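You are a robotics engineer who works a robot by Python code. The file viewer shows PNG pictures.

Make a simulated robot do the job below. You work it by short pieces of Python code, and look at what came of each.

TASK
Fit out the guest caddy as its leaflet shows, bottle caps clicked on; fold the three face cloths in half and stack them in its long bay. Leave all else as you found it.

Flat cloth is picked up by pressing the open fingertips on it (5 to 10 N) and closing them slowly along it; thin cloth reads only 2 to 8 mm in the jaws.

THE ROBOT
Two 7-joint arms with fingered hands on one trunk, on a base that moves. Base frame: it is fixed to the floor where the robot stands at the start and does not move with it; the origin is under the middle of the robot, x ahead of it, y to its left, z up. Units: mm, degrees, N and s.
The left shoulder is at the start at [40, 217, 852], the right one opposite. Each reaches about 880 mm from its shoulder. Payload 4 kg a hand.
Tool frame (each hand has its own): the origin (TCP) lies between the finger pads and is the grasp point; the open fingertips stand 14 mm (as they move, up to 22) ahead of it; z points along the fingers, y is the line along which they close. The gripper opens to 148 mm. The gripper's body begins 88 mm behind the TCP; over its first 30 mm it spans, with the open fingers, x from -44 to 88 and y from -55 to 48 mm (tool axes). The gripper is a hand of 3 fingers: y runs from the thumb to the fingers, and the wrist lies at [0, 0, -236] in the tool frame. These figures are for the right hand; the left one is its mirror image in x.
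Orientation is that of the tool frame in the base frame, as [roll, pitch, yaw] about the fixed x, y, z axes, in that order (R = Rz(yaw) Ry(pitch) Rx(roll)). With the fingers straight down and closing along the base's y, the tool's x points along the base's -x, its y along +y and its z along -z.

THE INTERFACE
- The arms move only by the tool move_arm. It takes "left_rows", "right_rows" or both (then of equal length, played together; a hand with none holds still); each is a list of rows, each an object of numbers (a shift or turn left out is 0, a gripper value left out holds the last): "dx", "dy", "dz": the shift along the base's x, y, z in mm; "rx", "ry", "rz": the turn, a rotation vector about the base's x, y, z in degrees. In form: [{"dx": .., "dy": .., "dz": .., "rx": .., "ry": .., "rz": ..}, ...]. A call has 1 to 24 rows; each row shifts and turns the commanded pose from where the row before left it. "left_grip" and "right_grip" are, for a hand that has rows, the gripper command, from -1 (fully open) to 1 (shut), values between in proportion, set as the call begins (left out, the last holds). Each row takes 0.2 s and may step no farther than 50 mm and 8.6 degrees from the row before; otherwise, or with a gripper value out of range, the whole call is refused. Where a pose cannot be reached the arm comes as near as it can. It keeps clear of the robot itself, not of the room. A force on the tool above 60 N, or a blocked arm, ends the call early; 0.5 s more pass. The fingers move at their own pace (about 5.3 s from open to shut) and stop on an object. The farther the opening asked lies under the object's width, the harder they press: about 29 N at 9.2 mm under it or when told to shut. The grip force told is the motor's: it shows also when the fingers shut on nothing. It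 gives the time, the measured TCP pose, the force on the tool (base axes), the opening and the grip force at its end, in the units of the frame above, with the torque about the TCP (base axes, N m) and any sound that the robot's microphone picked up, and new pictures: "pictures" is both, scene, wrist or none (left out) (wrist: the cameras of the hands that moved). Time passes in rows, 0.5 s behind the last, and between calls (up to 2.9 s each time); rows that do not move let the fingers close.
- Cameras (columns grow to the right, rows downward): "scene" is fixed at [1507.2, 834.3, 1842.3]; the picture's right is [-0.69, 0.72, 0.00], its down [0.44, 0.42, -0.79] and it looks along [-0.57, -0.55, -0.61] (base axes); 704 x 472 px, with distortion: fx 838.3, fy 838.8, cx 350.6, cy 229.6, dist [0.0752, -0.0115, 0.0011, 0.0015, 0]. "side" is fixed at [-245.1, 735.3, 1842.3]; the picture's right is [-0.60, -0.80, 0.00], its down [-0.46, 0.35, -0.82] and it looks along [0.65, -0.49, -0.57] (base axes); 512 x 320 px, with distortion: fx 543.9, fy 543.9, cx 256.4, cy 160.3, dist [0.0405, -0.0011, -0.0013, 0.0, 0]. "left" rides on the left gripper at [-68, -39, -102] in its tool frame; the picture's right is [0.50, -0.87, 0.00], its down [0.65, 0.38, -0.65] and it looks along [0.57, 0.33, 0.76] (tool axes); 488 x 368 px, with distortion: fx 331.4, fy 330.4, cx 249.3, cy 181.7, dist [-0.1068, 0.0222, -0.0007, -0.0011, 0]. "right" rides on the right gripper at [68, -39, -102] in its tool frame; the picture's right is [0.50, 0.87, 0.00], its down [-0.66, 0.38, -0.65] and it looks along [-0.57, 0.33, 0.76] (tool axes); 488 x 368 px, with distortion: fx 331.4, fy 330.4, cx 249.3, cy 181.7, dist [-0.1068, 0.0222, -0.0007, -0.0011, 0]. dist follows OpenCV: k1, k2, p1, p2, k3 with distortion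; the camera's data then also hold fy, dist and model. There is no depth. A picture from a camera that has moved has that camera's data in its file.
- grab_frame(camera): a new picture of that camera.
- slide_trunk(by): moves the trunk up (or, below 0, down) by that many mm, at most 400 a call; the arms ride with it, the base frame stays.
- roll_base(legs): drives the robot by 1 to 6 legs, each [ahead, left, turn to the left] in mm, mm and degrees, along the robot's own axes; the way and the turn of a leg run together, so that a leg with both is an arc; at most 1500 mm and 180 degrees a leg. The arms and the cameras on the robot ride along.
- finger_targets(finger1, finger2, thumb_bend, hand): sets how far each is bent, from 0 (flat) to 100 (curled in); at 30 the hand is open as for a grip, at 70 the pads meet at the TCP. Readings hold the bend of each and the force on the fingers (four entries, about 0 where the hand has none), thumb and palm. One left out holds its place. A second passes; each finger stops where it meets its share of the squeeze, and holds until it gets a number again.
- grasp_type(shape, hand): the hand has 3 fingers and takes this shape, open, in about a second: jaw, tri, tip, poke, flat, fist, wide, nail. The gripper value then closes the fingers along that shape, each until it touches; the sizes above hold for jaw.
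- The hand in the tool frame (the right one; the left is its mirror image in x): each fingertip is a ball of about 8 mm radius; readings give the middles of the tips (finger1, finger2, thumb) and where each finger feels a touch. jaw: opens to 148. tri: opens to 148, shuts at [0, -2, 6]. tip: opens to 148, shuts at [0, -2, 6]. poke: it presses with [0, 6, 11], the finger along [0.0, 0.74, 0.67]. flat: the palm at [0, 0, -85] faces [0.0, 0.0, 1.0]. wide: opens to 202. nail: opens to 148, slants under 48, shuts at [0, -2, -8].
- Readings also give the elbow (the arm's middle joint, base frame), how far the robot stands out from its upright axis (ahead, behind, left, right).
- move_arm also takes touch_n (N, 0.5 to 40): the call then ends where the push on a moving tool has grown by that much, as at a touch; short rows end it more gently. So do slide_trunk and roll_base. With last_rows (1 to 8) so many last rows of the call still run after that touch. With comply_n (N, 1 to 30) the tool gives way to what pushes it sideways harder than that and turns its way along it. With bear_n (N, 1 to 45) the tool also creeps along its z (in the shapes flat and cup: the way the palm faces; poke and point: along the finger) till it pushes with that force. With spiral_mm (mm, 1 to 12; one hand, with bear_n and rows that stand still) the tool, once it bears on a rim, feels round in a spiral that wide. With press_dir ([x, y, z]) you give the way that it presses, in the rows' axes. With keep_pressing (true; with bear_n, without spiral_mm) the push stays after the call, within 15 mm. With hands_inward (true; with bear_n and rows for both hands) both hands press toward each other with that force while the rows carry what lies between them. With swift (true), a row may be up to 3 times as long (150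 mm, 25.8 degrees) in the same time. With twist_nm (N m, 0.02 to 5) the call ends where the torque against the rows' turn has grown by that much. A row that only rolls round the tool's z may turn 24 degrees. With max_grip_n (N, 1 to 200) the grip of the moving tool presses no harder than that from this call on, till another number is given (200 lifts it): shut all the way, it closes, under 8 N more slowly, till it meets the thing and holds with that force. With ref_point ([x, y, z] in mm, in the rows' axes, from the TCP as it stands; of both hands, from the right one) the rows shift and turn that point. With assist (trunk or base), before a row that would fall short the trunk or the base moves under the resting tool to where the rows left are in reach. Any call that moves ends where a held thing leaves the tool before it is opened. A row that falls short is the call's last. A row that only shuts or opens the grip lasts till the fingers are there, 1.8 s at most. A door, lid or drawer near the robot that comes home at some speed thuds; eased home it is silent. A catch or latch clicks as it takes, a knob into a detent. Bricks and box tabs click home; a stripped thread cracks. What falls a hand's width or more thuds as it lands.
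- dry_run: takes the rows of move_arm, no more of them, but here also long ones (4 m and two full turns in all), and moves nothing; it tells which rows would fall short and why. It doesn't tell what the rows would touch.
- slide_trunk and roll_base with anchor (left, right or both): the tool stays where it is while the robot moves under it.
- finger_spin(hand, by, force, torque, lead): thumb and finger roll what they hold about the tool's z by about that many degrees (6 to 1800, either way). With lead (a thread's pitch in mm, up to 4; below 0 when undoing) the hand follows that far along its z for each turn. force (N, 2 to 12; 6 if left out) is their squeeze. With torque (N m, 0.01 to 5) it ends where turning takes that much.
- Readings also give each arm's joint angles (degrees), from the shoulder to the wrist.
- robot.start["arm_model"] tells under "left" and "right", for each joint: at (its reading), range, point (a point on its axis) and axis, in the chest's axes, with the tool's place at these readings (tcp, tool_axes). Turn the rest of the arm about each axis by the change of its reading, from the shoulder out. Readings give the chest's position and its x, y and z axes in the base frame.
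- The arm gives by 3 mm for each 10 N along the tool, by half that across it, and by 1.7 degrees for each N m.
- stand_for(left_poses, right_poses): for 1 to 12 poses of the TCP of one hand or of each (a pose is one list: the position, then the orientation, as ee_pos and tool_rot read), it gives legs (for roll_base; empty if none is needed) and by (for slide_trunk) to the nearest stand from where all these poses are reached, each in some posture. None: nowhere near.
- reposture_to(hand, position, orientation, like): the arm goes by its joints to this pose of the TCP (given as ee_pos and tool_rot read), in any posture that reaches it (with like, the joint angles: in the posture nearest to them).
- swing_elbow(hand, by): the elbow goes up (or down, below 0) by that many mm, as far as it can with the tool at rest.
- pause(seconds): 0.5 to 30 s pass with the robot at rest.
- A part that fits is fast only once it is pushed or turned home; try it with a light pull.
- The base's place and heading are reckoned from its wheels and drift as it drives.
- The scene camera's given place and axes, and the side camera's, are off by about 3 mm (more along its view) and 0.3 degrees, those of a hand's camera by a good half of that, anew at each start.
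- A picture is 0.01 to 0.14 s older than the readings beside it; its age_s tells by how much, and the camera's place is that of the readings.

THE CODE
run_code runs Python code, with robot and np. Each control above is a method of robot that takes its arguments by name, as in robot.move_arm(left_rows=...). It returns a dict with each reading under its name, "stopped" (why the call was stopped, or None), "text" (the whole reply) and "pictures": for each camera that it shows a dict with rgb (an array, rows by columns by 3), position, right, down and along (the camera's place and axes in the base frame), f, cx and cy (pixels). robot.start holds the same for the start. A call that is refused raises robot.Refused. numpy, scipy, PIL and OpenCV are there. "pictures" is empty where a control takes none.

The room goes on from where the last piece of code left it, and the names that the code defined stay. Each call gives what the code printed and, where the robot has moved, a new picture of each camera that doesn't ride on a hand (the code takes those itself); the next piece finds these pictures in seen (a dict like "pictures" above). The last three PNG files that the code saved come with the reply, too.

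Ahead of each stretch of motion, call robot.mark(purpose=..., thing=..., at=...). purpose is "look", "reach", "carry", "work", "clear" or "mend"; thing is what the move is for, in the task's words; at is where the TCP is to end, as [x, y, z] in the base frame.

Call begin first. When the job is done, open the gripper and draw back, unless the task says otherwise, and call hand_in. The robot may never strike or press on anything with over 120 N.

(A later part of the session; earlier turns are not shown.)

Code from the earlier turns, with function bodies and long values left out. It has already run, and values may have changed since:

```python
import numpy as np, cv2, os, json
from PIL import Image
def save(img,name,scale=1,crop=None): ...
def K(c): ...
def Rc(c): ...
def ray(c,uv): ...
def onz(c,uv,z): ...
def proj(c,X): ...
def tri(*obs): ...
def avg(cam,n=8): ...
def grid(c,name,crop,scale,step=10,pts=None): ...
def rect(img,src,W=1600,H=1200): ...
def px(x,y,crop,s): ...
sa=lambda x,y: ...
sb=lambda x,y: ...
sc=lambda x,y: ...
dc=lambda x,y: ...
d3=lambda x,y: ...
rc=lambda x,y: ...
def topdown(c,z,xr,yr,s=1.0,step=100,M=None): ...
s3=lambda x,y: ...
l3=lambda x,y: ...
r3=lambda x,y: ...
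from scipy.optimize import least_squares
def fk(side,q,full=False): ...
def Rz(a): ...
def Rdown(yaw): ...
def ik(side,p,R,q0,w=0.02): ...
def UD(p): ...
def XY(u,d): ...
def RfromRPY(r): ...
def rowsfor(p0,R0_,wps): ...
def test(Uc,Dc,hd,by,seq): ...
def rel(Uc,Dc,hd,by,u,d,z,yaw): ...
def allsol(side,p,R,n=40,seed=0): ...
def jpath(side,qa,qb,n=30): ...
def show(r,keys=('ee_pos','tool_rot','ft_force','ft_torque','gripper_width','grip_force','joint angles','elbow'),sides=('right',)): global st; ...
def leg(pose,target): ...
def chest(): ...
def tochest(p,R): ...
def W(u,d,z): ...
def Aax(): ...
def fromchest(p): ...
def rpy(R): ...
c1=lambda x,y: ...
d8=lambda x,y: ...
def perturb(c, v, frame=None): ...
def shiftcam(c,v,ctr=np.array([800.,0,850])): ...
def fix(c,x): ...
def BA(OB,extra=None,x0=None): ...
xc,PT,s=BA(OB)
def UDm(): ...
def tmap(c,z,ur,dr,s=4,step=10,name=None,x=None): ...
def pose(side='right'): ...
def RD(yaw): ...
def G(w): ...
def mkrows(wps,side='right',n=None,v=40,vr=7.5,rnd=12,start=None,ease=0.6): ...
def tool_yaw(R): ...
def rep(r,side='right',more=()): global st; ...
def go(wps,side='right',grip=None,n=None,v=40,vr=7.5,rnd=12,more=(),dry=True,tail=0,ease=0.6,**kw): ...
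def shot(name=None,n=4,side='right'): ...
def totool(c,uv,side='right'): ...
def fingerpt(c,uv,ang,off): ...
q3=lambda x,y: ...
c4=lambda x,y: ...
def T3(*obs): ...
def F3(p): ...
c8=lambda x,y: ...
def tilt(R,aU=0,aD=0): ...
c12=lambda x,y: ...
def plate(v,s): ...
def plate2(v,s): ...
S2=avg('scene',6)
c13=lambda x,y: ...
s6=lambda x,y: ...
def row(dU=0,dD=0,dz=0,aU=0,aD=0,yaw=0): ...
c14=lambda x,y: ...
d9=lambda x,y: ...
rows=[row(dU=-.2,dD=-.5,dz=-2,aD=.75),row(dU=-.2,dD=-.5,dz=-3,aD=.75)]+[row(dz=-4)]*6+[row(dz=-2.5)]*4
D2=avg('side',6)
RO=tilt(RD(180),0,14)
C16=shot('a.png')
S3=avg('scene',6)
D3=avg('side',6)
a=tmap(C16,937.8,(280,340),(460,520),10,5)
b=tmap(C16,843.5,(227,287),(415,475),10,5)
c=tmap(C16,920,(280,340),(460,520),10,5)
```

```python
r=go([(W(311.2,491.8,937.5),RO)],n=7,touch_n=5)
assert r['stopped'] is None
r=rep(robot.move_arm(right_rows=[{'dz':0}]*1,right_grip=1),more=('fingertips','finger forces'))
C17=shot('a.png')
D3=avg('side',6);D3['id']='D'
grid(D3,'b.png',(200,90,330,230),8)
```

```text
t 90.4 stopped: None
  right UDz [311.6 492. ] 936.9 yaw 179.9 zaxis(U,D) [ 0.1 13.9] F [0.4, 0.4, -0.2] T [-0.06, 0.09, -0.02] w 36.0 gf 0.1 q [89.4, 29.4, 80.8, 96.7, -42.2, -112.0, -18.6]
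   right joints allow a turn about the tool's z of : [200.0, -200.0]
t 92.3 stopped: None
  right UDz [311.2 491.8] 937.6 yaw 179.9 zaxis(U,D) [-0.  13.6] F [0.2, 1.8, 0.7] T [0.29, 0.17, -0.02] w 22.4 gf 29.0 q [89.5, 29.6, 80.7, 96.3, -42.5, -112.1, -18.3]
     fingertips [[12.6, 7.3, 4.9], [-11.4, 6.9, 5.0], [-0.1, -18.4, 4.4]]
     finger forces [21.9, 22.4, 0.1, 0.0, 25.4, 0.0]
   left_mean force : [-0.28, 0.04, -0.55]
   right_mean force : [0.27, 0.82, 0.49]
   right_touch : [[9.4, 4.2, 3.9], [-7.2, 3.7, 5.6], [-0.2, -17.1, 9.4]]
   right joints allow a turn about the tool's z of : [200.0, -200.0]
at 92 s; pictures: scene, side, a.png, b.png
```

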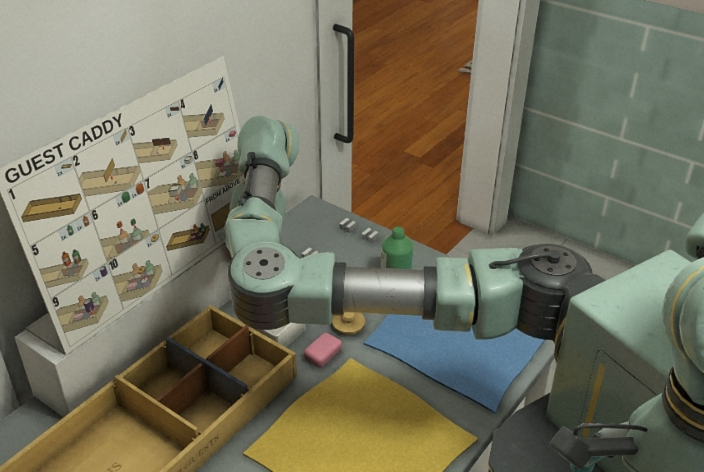

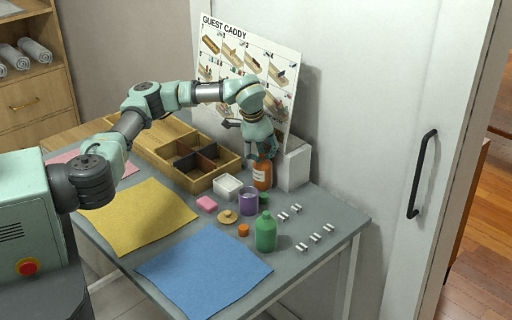

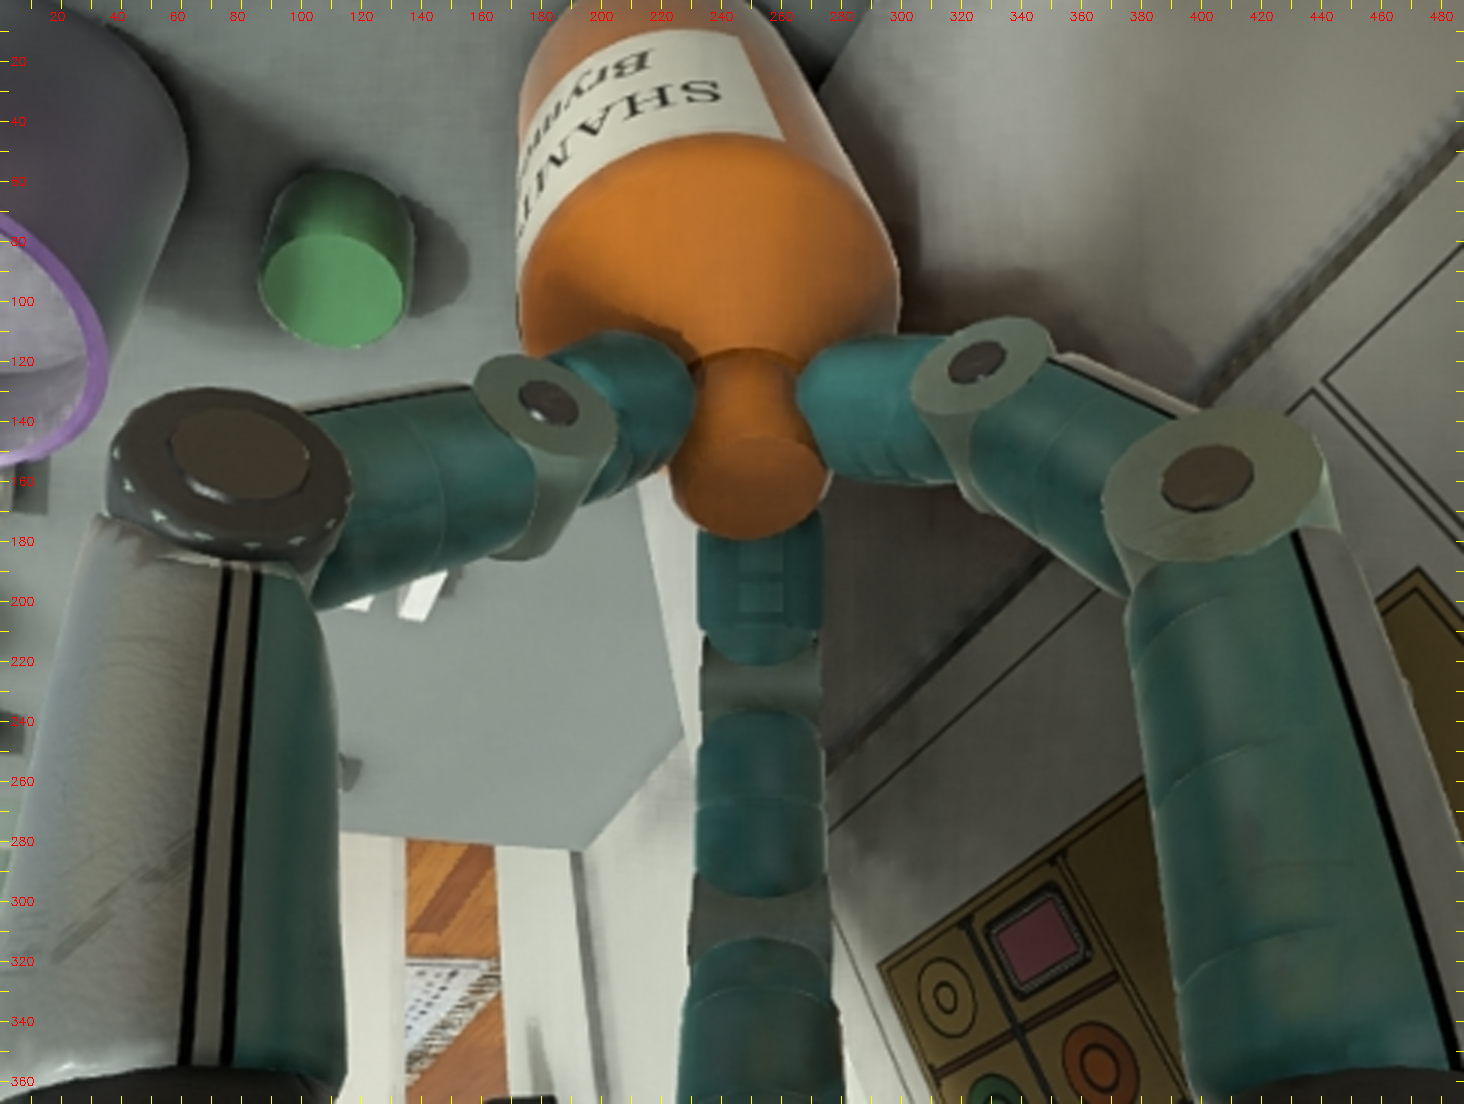

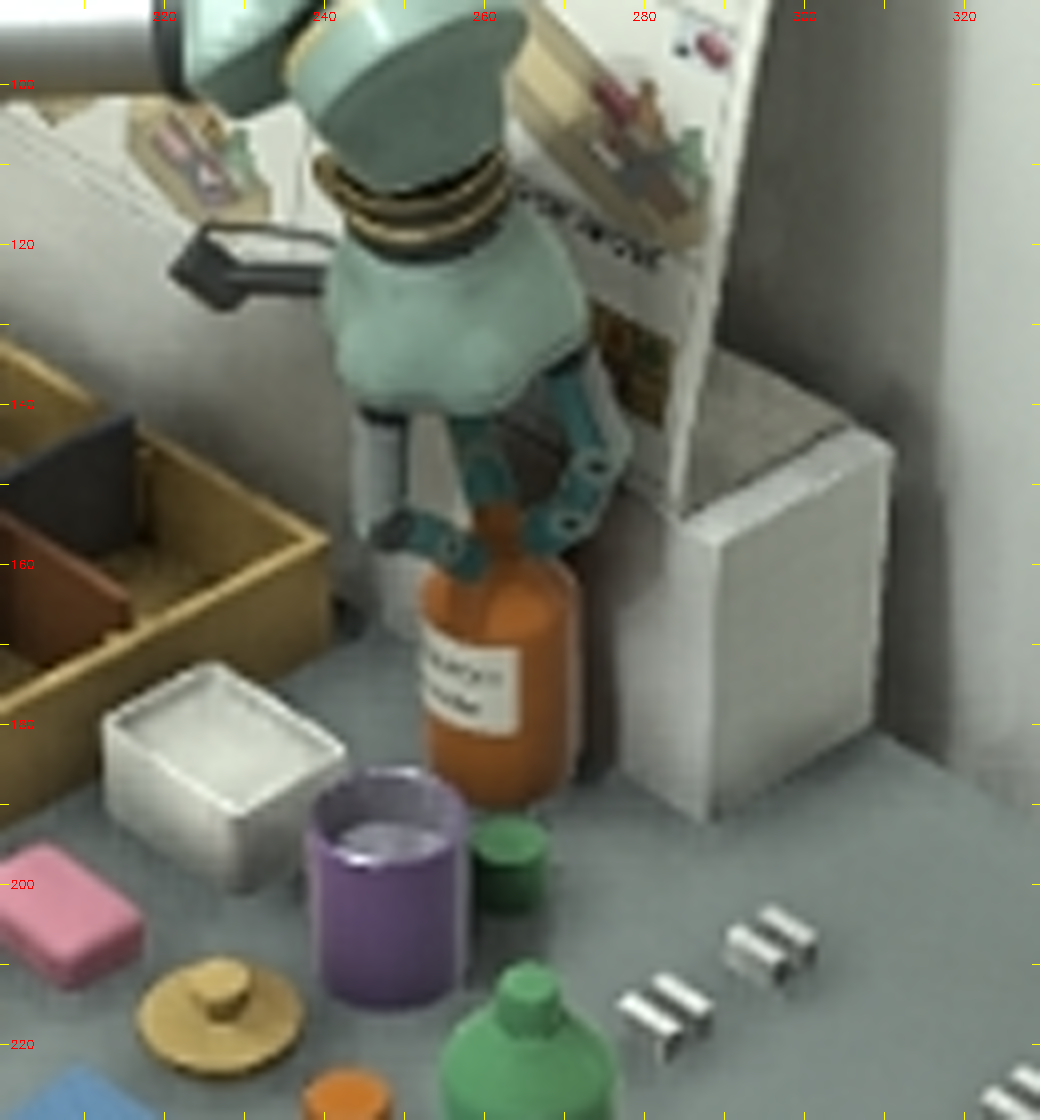

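```python
robot.mark(purpose='carry',thing='orange bottle',at=F3(W(571,446,942)))
r=go([(W(312,478,950),RO),(W(314,462,985),RO),(W(330,448,1028),RO),(W(540,444,1028),RO),(W(571,444,1018),RO)],n=22,rnd=10,more=('fingertips','finger forces'))
C18=shot('a.png')
S3=avg('scene',6);S3['id']='S';D3=avg('side',6);D3['id']='D'
grid(D3,'b.png',(130,60,270,200),8)
grid(S3,'c.png',(90,240,270,440),6)
```

```text
t 97.3 stopped: None
  right UDz [570.8 444.1] 1017.5 yaw -180.0 zaxis(U,D) [-0.2 14.3] F [0.1, 0.2, -2.8] T [-0.04, 0.03, -0.01] w 20.8 gf 29.1 q [97.3, 1.9, 74.8, 85.8, -55.1, -111.7, 17.4]
     fingertips [[11.3, 6.5, 4.2], [-11.4, 6.9, 5.0], [-0.1, -18.4, 4.4]]
     finger forces [26.2, 27.8, 0.1, 0.0, 22.5, 0.0]
   right_touch : [[9.5, 4.0, 5.1], [-7.5, 3.9, 5.1], [0.3, -13.3, 6.2]]
   right joints allow a turn about the tool's z of : [160.0, -230.0]
at 97 s; pictures: scene, side, a.png, b.png, c.png
```

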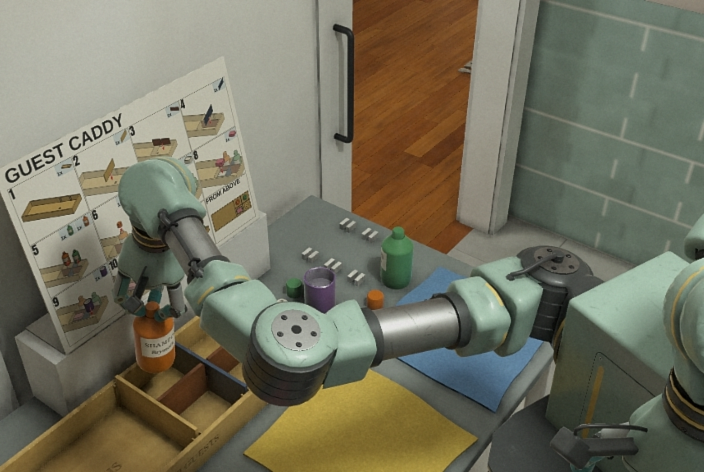

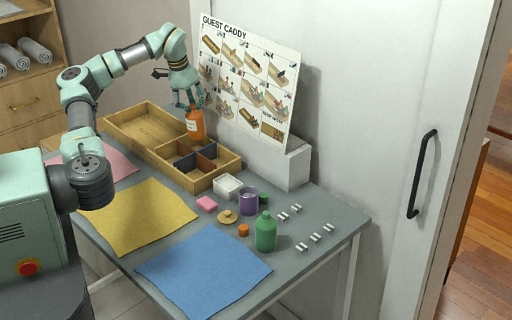

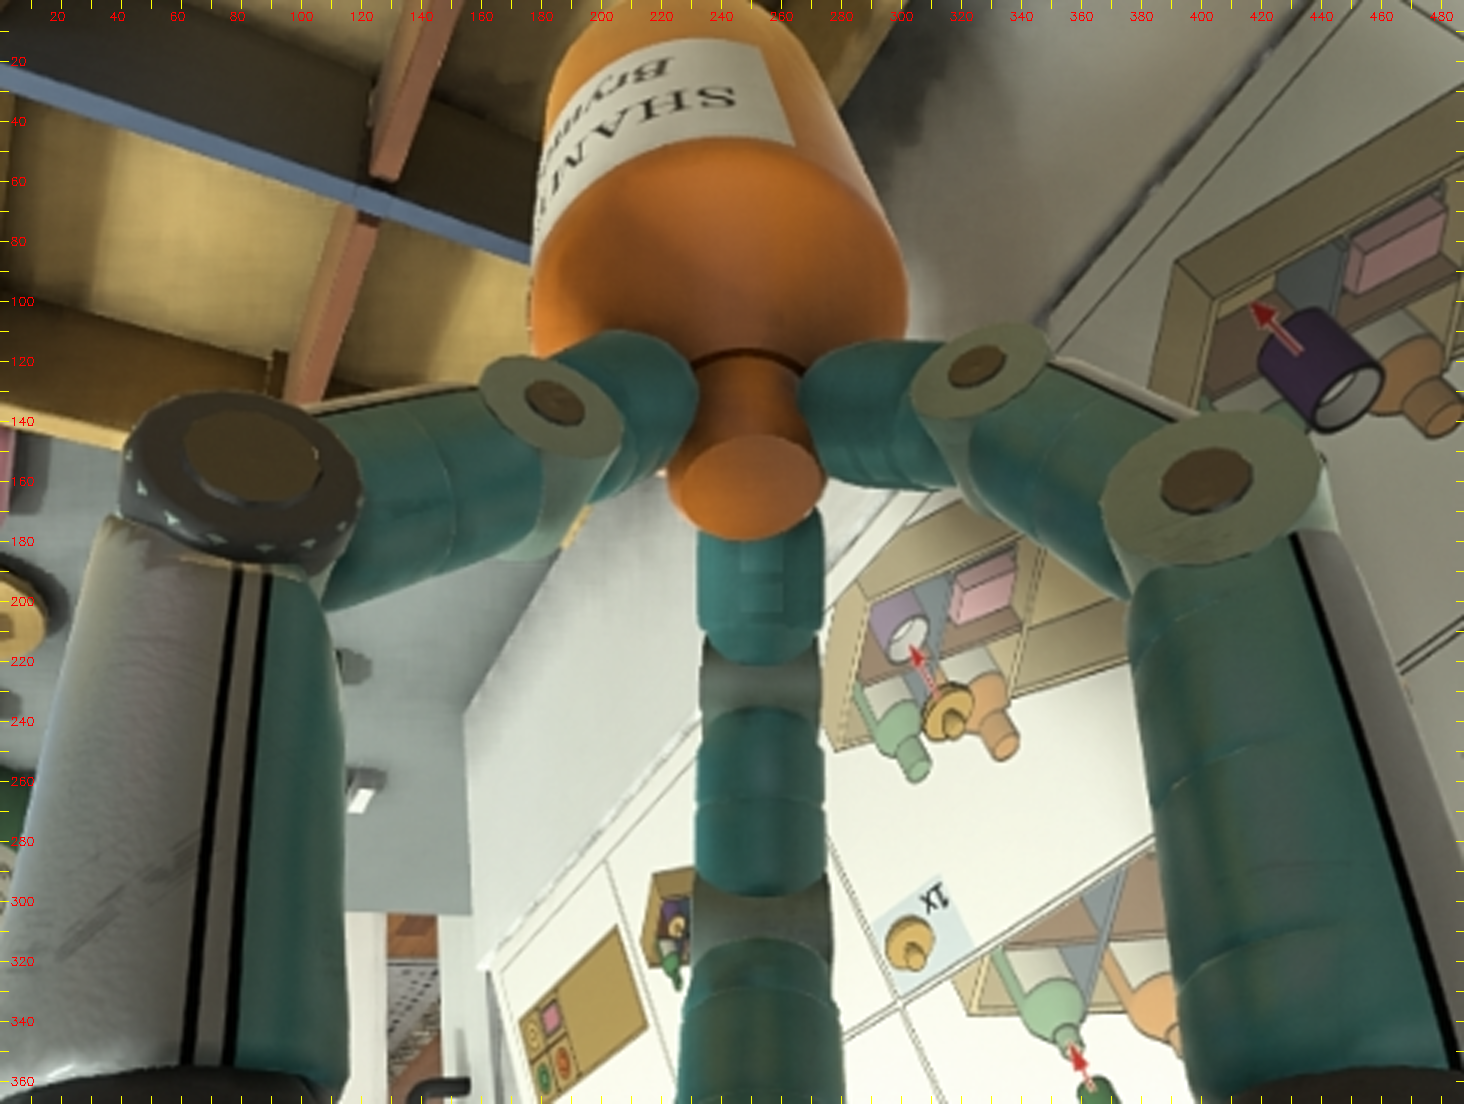

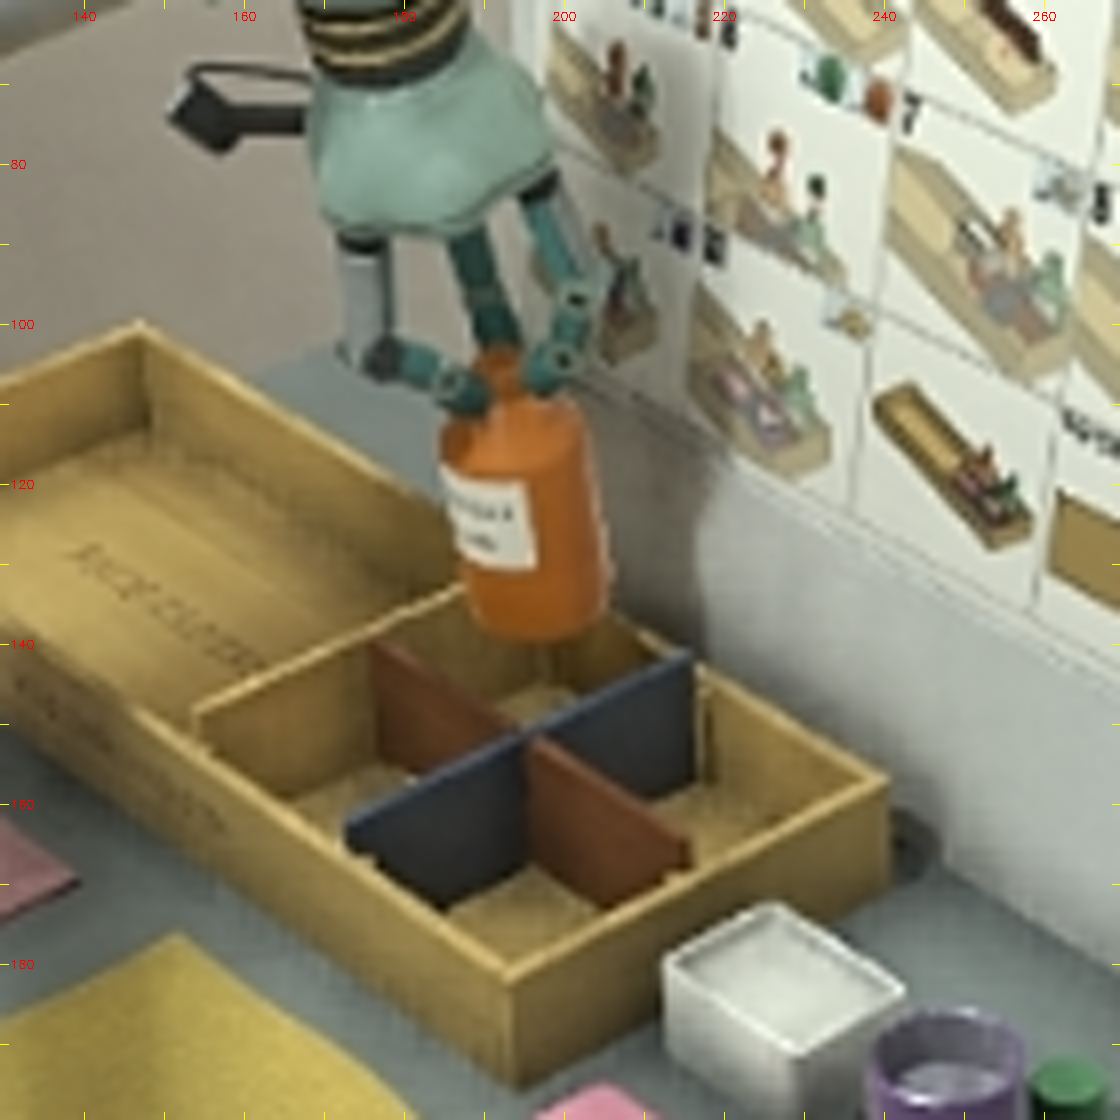

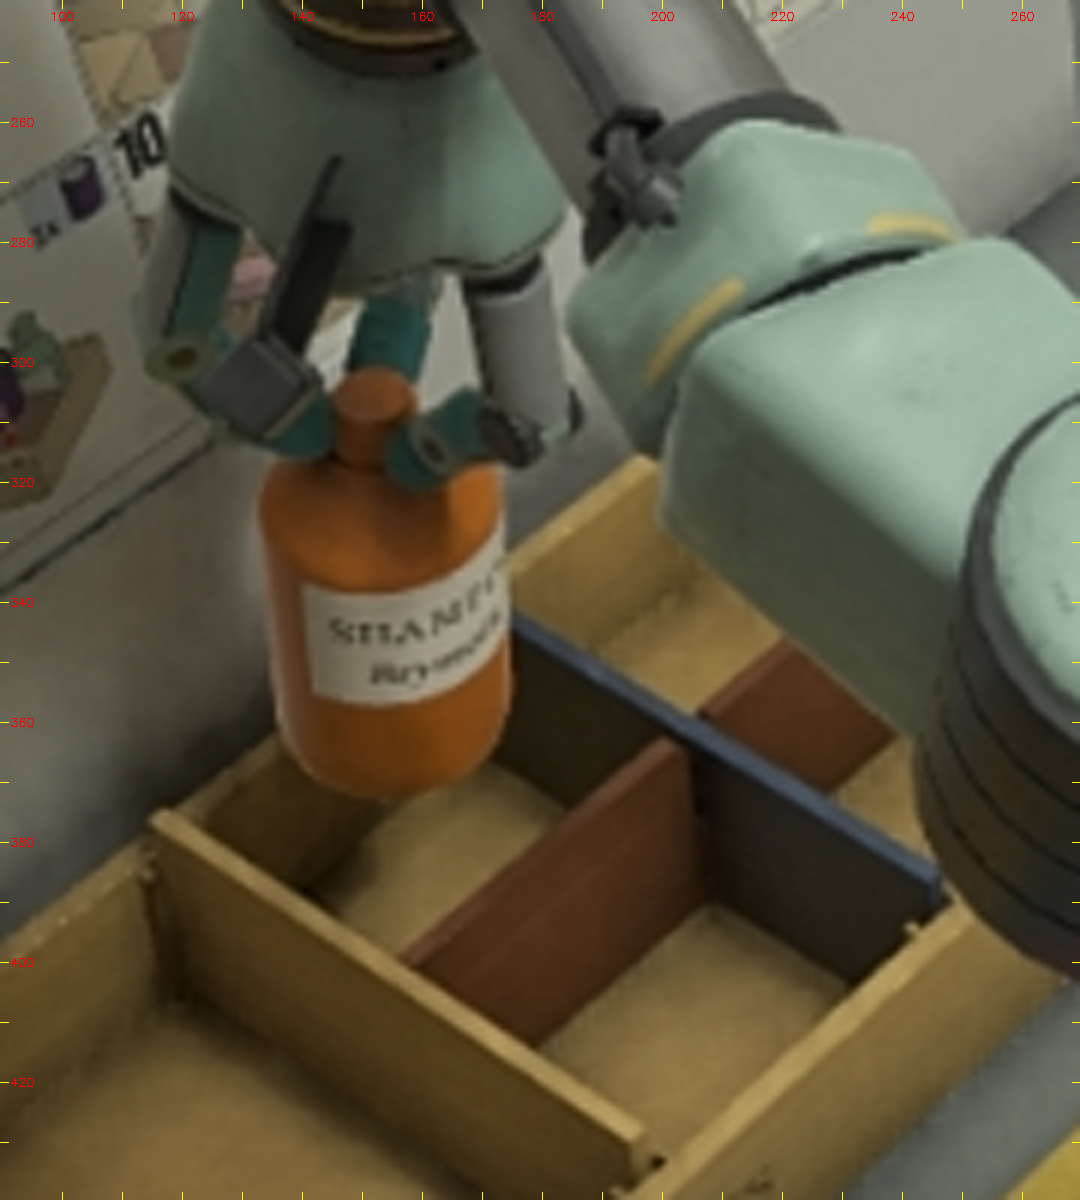

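```python
def fitcyl(edges,tops,x0,r0=28,rw=1):
    """x: top centre U,D,z; lean of the down-pointing axis toward U, D (deg); radius"""
    E=[ray(fix(c,xc),uv) for c,uv in edges]; Tt=[ray(fix(c,xc),uv) for c,uv in tops]
    def f(x):
        p=W(*x[:3]); a=tilt(np.eye(3),x[3],x[4])@np.array([0,0,-1.]); res=[]
        for o,d in E:
            n=np.cross(d,a); n/=np.linalg.norm(n); res.append(abs((o-p)@n)-x[5])
        for o,d in Tt: res+=list(np.cross(d,p-o))
        return np.r_[res,(x[5]-r0)*rw]
    s=least_squares(f,np.r_[x0,r0]); return s.x.round(1),s.fun.round(1)
s6=lambda x,y:(S3,px(x,y,(90,240),6)); d8=lambda x,y:(D3,px(x,y,(130,60),8)); c=lambda x,y:(C18,px(x,y,(0,0),3))
print(fitcyl([s6(259,520),s6(275,700),s6(506,520),s6(513,680),d8(441,450),d8(468,595),d8(586,425),d8(609,585),c(533,270),c(548,100),c(888,225),c(825,70)],[s6(375,395),d8(500,360),c(745,487)],[571,445,1018,0,5]))
```

```text
(array([ 570. ,  441.6, 1018.3,    1.6,    6.2,   28.8]), array([-1. , -1.3,  1.9,  2.1,  0. , -0.4, -0.4, -0.9, -1.7, -1.4,  1.5,
        2.3, -0.7, -0.5,  0.9, -0.3, -0. , -0.5,  1.1,  0.3, -0.9,  0.8]))
at 97 s; pictures: none, as the robot has not moved
```

```python
RO2=tilt(RD(180),-1.5,8.2)
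r=go([(W(571.7,448,1002),RO2),(W(571.7,448.5,954),RO2)],n=8,rnd=5)
r=rep(robot.move_arm(right_rows=[row(dz=-3)]*3+[row(dz=-2)]*4,touch_n=5),more=('fingertips',))
C19=shot('a.png')
S3=avg('scene',6);S3['id']='S';D3=avg('side',6);D3['id']='D'
grid(D3,'b.png',(130,60,270,200),8)
grid(S3,'c.png',(90,240,270,440),6)
```

```text
t 99.3 stopped: None
  right UDz [571.6 448.7] 954.0 yaw -179.8 zaxis(U,D) [-1.3  8.3] F [0.5, 0.0, -2.4] T [0.0, 0.09, -0.01] w 20.8 gf 28.9 q [93.3, 5.1, 80.6, 80.8, -54.4, -111.1, 19.5]
   right_touch : [[8.5, 3.2, 5.3], [-7.4, 4.3, 4.6], [-0.5, -13.8, 6.4]]
   right joints allow a turn about the tool's z of : [160.0, -230.0]
t 101.3 stopped: stopped in row 7 (right hand): the force on the tool changed by as much as was asked; the commanded pose now lies on the row's line, as far along as the tool got
  right UDz [572.1 448.2] 942.8 yaw -179.8 zaxis(U,D) [-1.3  8.2] F [-0.3, 0.6, -0.5] T [-0.05, -0.01, 0.01] w 20.8 gf 29.5 q [92.1, 5.0, 81.2, 81.2, -53.8, -110.3, 19.0]
     fingertips [[12.1, 9.0, 3.9], [-11.4, 6.9, 5.0], [-0.1, -18.4, 4.4]]
   right_touch : [[8.9, 4.2, 5.7], [-8.4, 4.2, 5.2], [0.5, -13.8, 5.7]]
   right joints allow a turn about the tool's z of : [160.0, -230.0]
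   stopped in row 7 (right hand) : the force on the tool changed by as much as was asked; the commanded pose now lies on the row's line, as far along as the tool got
at 101 s; pictures: scene, side, a.png, b.png, c.png
```

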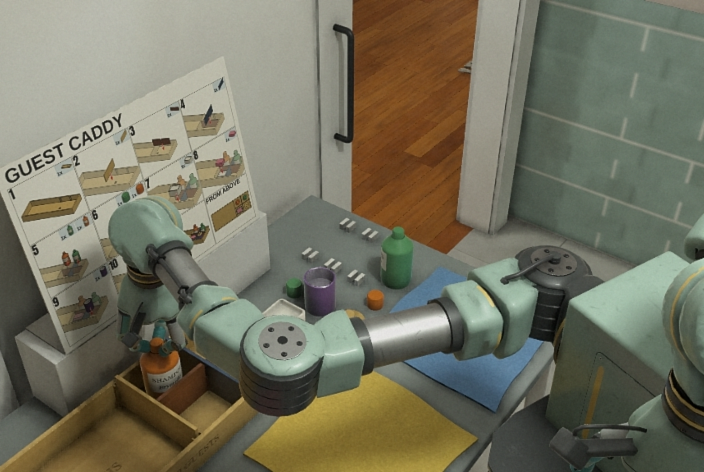

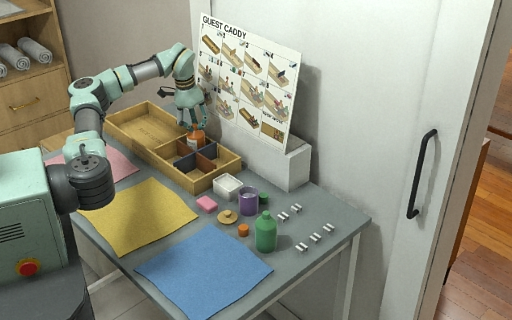

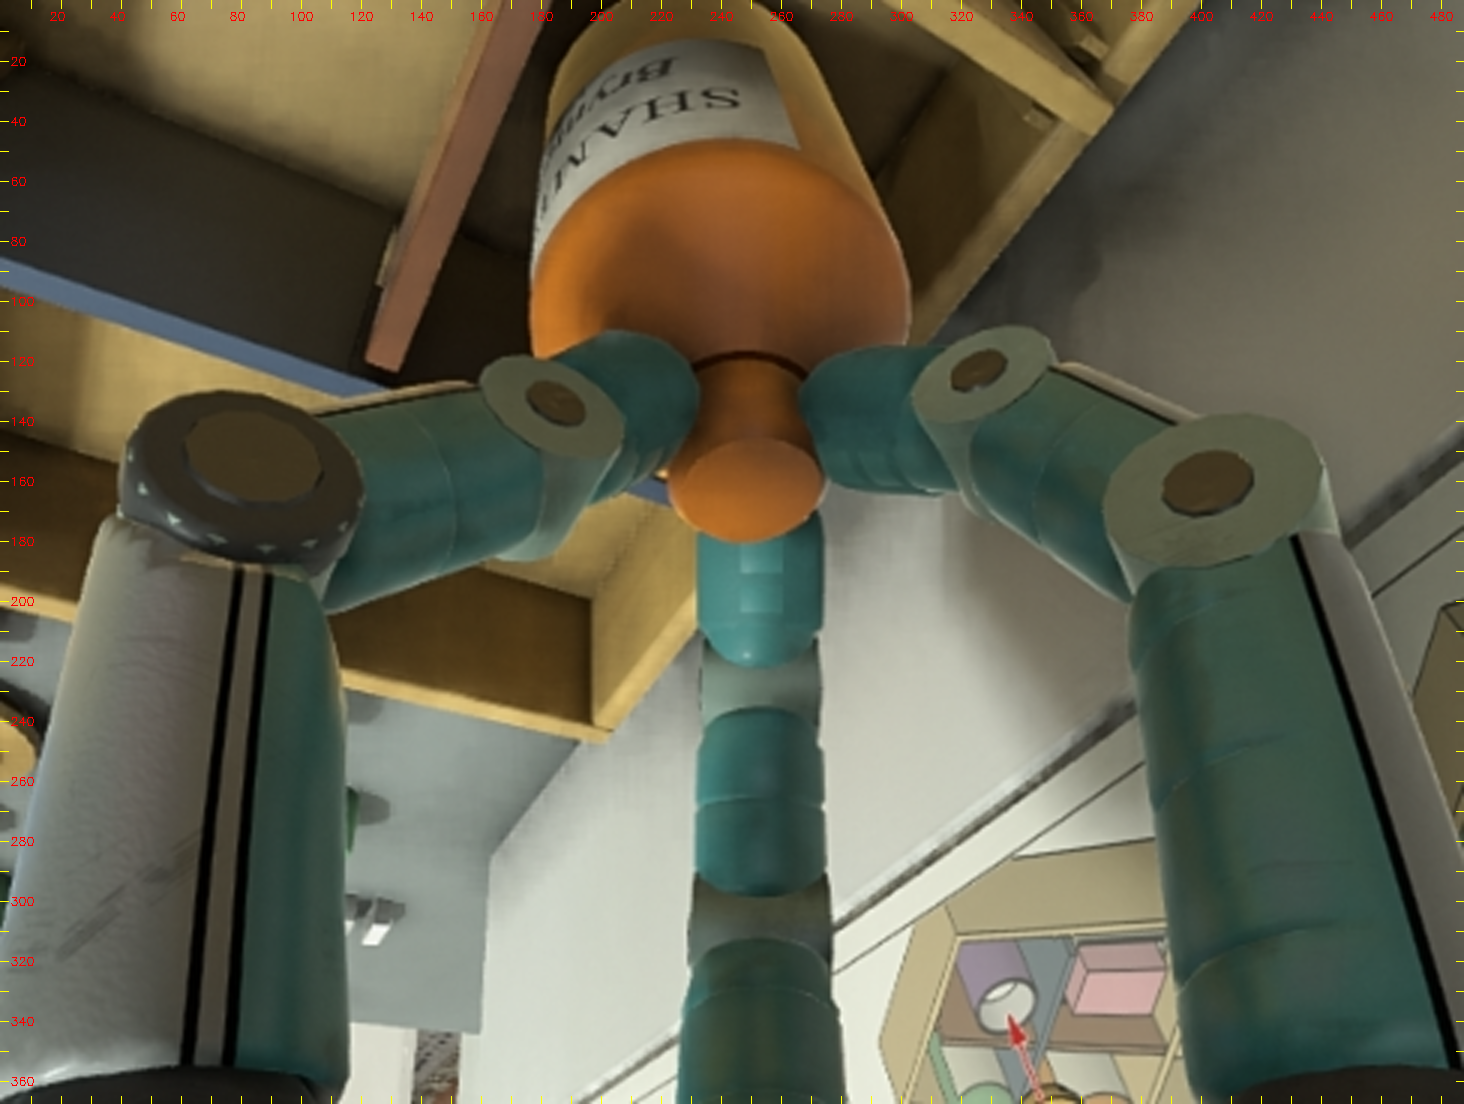

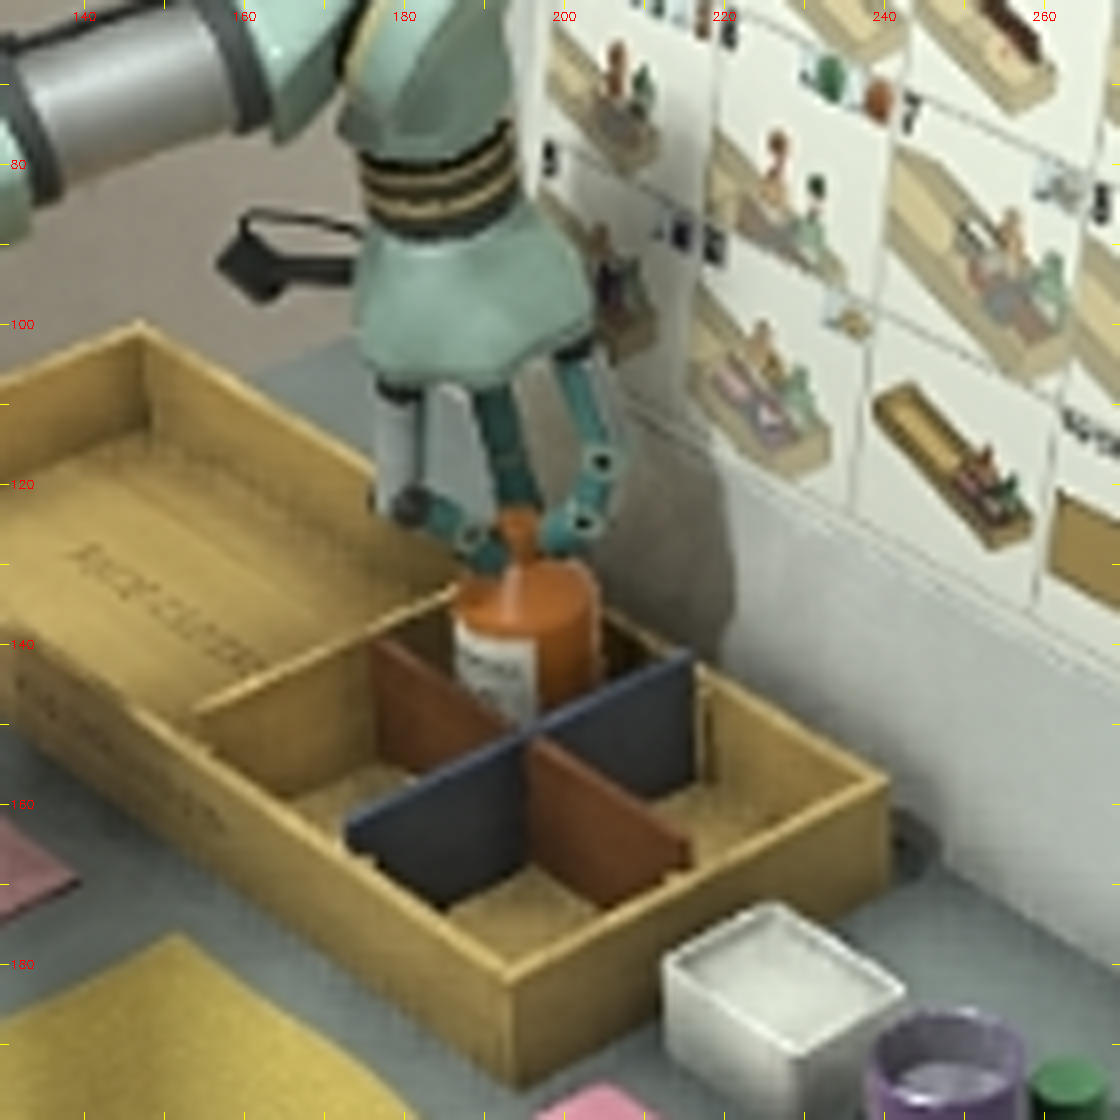

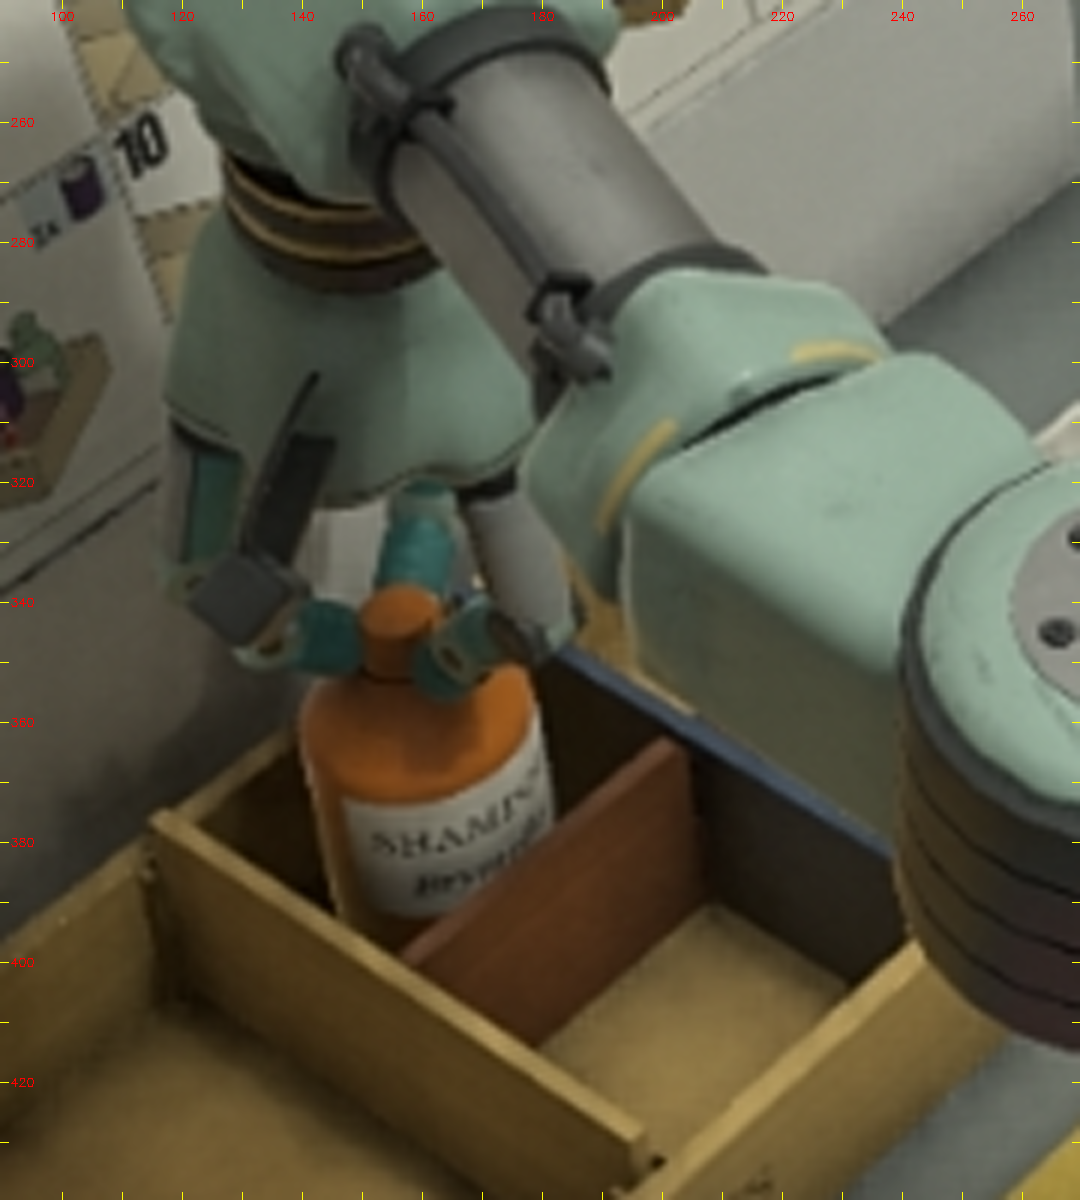

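```python
def azim(obs,ctr,r=28.3):
    o,d=ray(fix(obs[0],xc),obs[1]); q=o[:2]-XY(*ctr); a=d[:2]@d[:2]; b=2*q@d[:2]; cc=q@q-r*r
    t=(-b-np.sqrt(b*b-4*a*cc))/2/a; X=o+t*d; u=UD(X)-ctr; return round(np.degrees(np.arctan2(-u[1],u[0]))),round(X[2])
print('green label edges',azim(sa(1270,485),(116.9,314.4)),azim(c1(947,258),(116.9,314.4)))
robot.mark(purpose='clear',thing='orange bottle',at=F3(W(571,442,990)))
rep(robot.move_arm(right_rows=[{'dz':0}],right_grip=G(36)))
C20=shot()
tmap(C20,942.5,(540,600),(420,480),10,5,'b.png')
robot.mark(purpose='reach',thing='green bottle',at=F3(W(117,314.5,937)))
r=go([(W(572,443,985),RO2),(W(520,420,1000),tilt(RD(172),0,4)),(W(180,325,1000),RD(100)),(W(117,314.5,990),RD(85)),(W(117,314.5,968),RD(85))],n=22,rnd=12,more=('elbow',))
C21=shot('a.png')
tmap(C21,937.8,(87,147),(285,345),10,5,'c.png');
```

```text
green label edges (-13, 897) (-148, 895)
t 102.6 stopped: None
  right UDz [572.  448.2] 942.4 yaw -179.9 zaxis(U,D) [-1.3  8.3] F [0.2, 0.5, 0.3] T [-0.08, 0.05, 0.01] w 36.8 gf 0.0 q [92.0, 5.0, 81.2, 81.2, -53.7, -110.2, 18.9]
   left_mean force : [-0.13, 0.52, -0.75]
   right_mean force : [-0.06, 0.35, 0.1]
   right joints allow a turn about the tool's z of : [160.0, -230.0]
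t 107.6 stopped: None
  right UDz [116.7 314.6] 967.8 yaw 85.1 zaxis(U,D) [0. 0.] F [0.0, -0.2, 0.3] T [0.05, 0.0, 0.01] w 37.6 gf 0.0 q [108.2, 49.3, 70.2, 112.9, -67.1, -110.6, 36.2]
     elbow [865.0, 133.0, 1195.0]
   right joints allow a turn about the tool's z of : [140.0, -240.0]
at 108 s; pictures: scene, side, b.png, a.png, c.png
```

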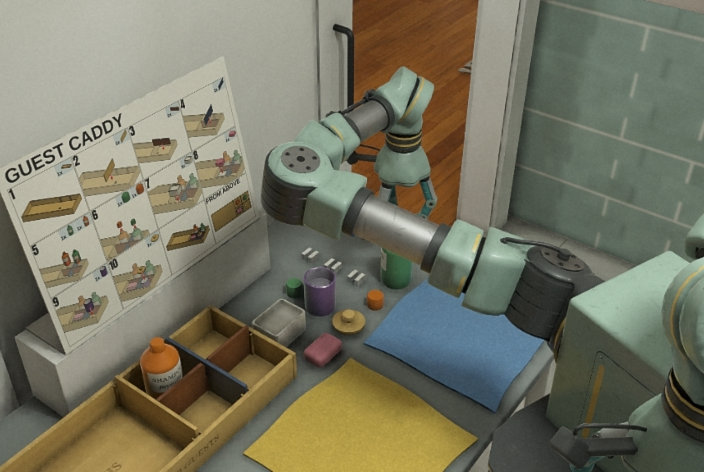

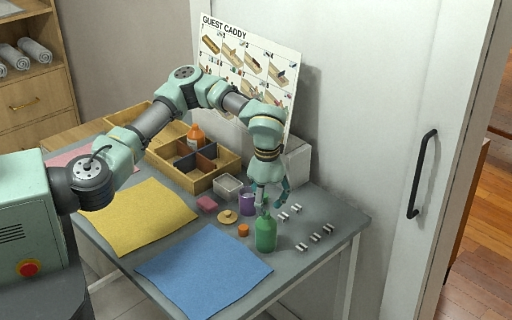

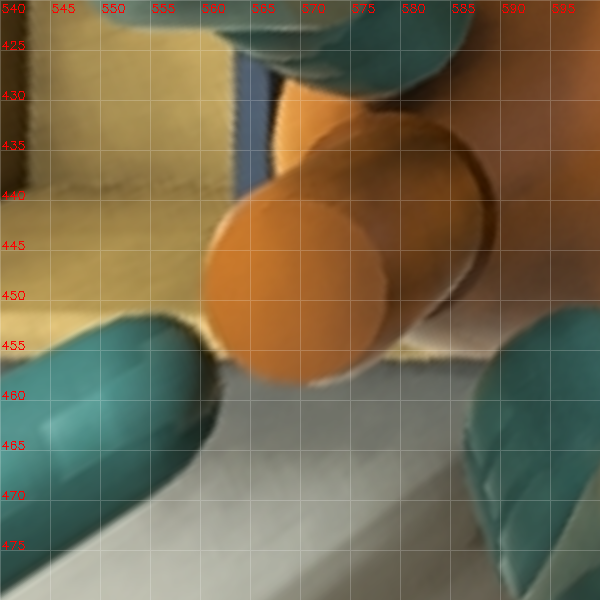

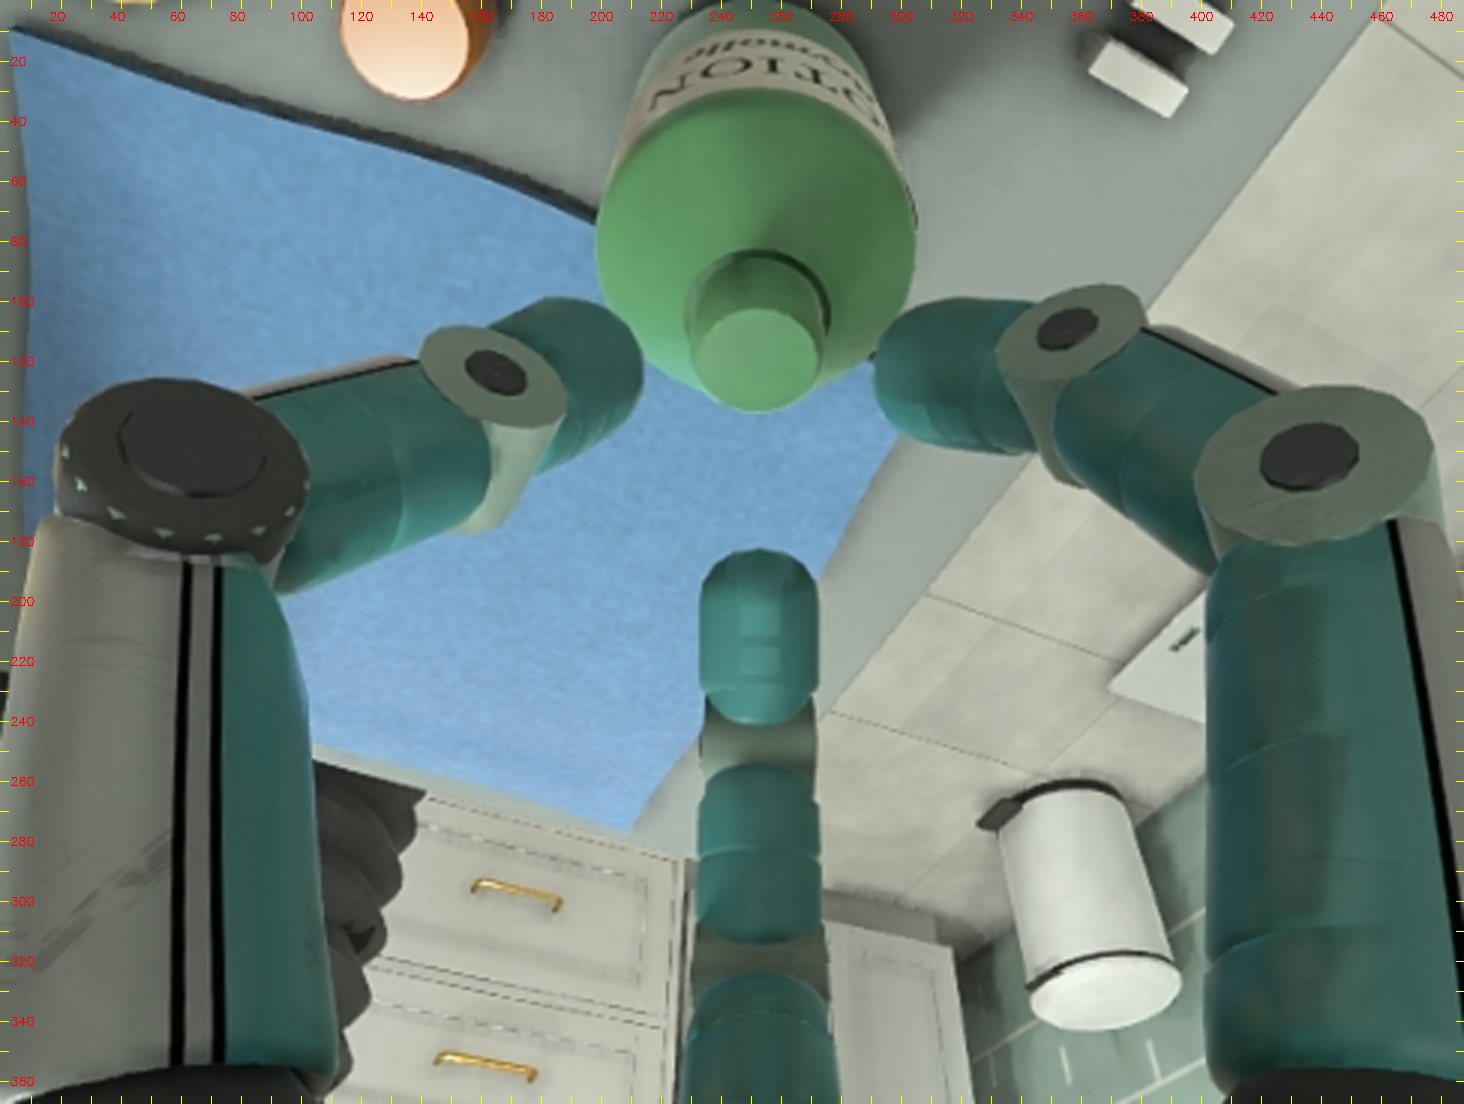

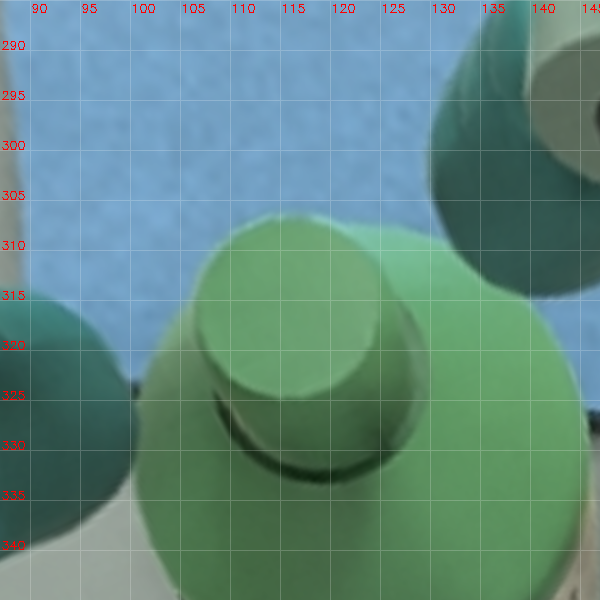

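```python
r=go([(W(116.3,315.4,935.5),RD(85))],n=7,touch_n=5)
assert r['stopped'] is None
r=rep(robot.move_arm(right_rows=[{'dz':0}]*1,right_grip=1),more=('fingertips','finger forces'))
assert 15<r['right_gripper_width']<26
robot.mark(purpose='carry',thing='green bottle',at=F3(W(468.7,447.5,940)))
r=go([(W(116.3,315.4,990),RD(90)),(W(150,335,1028),RD(125)),(W(400,425,1028),RD(230)),(W(468.7,447.5,1018),RD(255))],n=24,vr=8,rnd=10,ease=.3,more=('fingertips',))
C22=shot('a.png')
S3=avg('scene',6);S3['id']='S';D3=avg('side',6);D3['id']='D'
grid(D3,'b.png',(150,70,290,210),8)
grid(S3,'c.png',(120,220,300,420),6)
```

```text
t 109.5 stopped: None
  right UDz [115.6 315.8] 935.8 yaw 85.1 zaxis(U,D) [-0.1 -0. ] F [-0.2, 0.2, 0.4] T [-0.02, -0.03, 0.01] w 37.6 gf 0.1 q [104.0, 50.2, 76.9, 113.9, -64.7, -107.4, 33.9]
   right joints allow a turn about the tool's z of : [140.0, -240.0]
t 112.2 stopped: None
  right UDz [116.2 315.2] 936.3 yaw 85.2 zaxis(U,D) [-0.3 -0.1] F [-0.7, -1.3, 2.3] T [-0.16, 0.14, 0.04] w 18.4 gf 29.1 q [103.9, 50.0, 76.8, 114.1, -64.8, -107.4, 33.9]
     fingertips [[13.2, 8.0, 5.1], [-13.8, 7.2, 5.2], [-0.4, -15.5, 4.9]]
     finger forces [22.6, 19.4, 0.0, 0.0, 18.9, 0.0]
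   left_mean force : [0.0, 0.11, -0.55]
   right_mean force : [-0.34, -0.32, 1.06]
   right_touch : [[11.3, 6.5, 12.1], [-10.3, 7.0, 8.7], [-0.2, -10.5, 4.8]]
   right joints allow a turn about the tool's z of : [140.0, -240.0]
t 117.7 stopped: None
  right UDz [468.6 448.1] 1016.3 yaw -105.2 zaxis(U,D) [-0.5 -0.1] F [-0.3, 0.1, -2.1] T [-0.02, -0.08, 0.01] w 18.4 gf 29.2 q [98.2, 17.0, 72.4, 80.9, -46.0, -134.4, -55.2]
     fingertips [[12.0, 9.4, 4.8], [-12.4, 9.5, 4.9], [0.2, -14.4, 3.5]]
   right_touch : [[10.4, 6.2, 7.9], [-10.2, 6.7, 8.4], [0.1, -10.1, 5.0]]
   right joints allow a turn about the tool's z of : [240.0, -140.0]
at 118 s; pictures: scene, side, a.png, b.png, c.png
```

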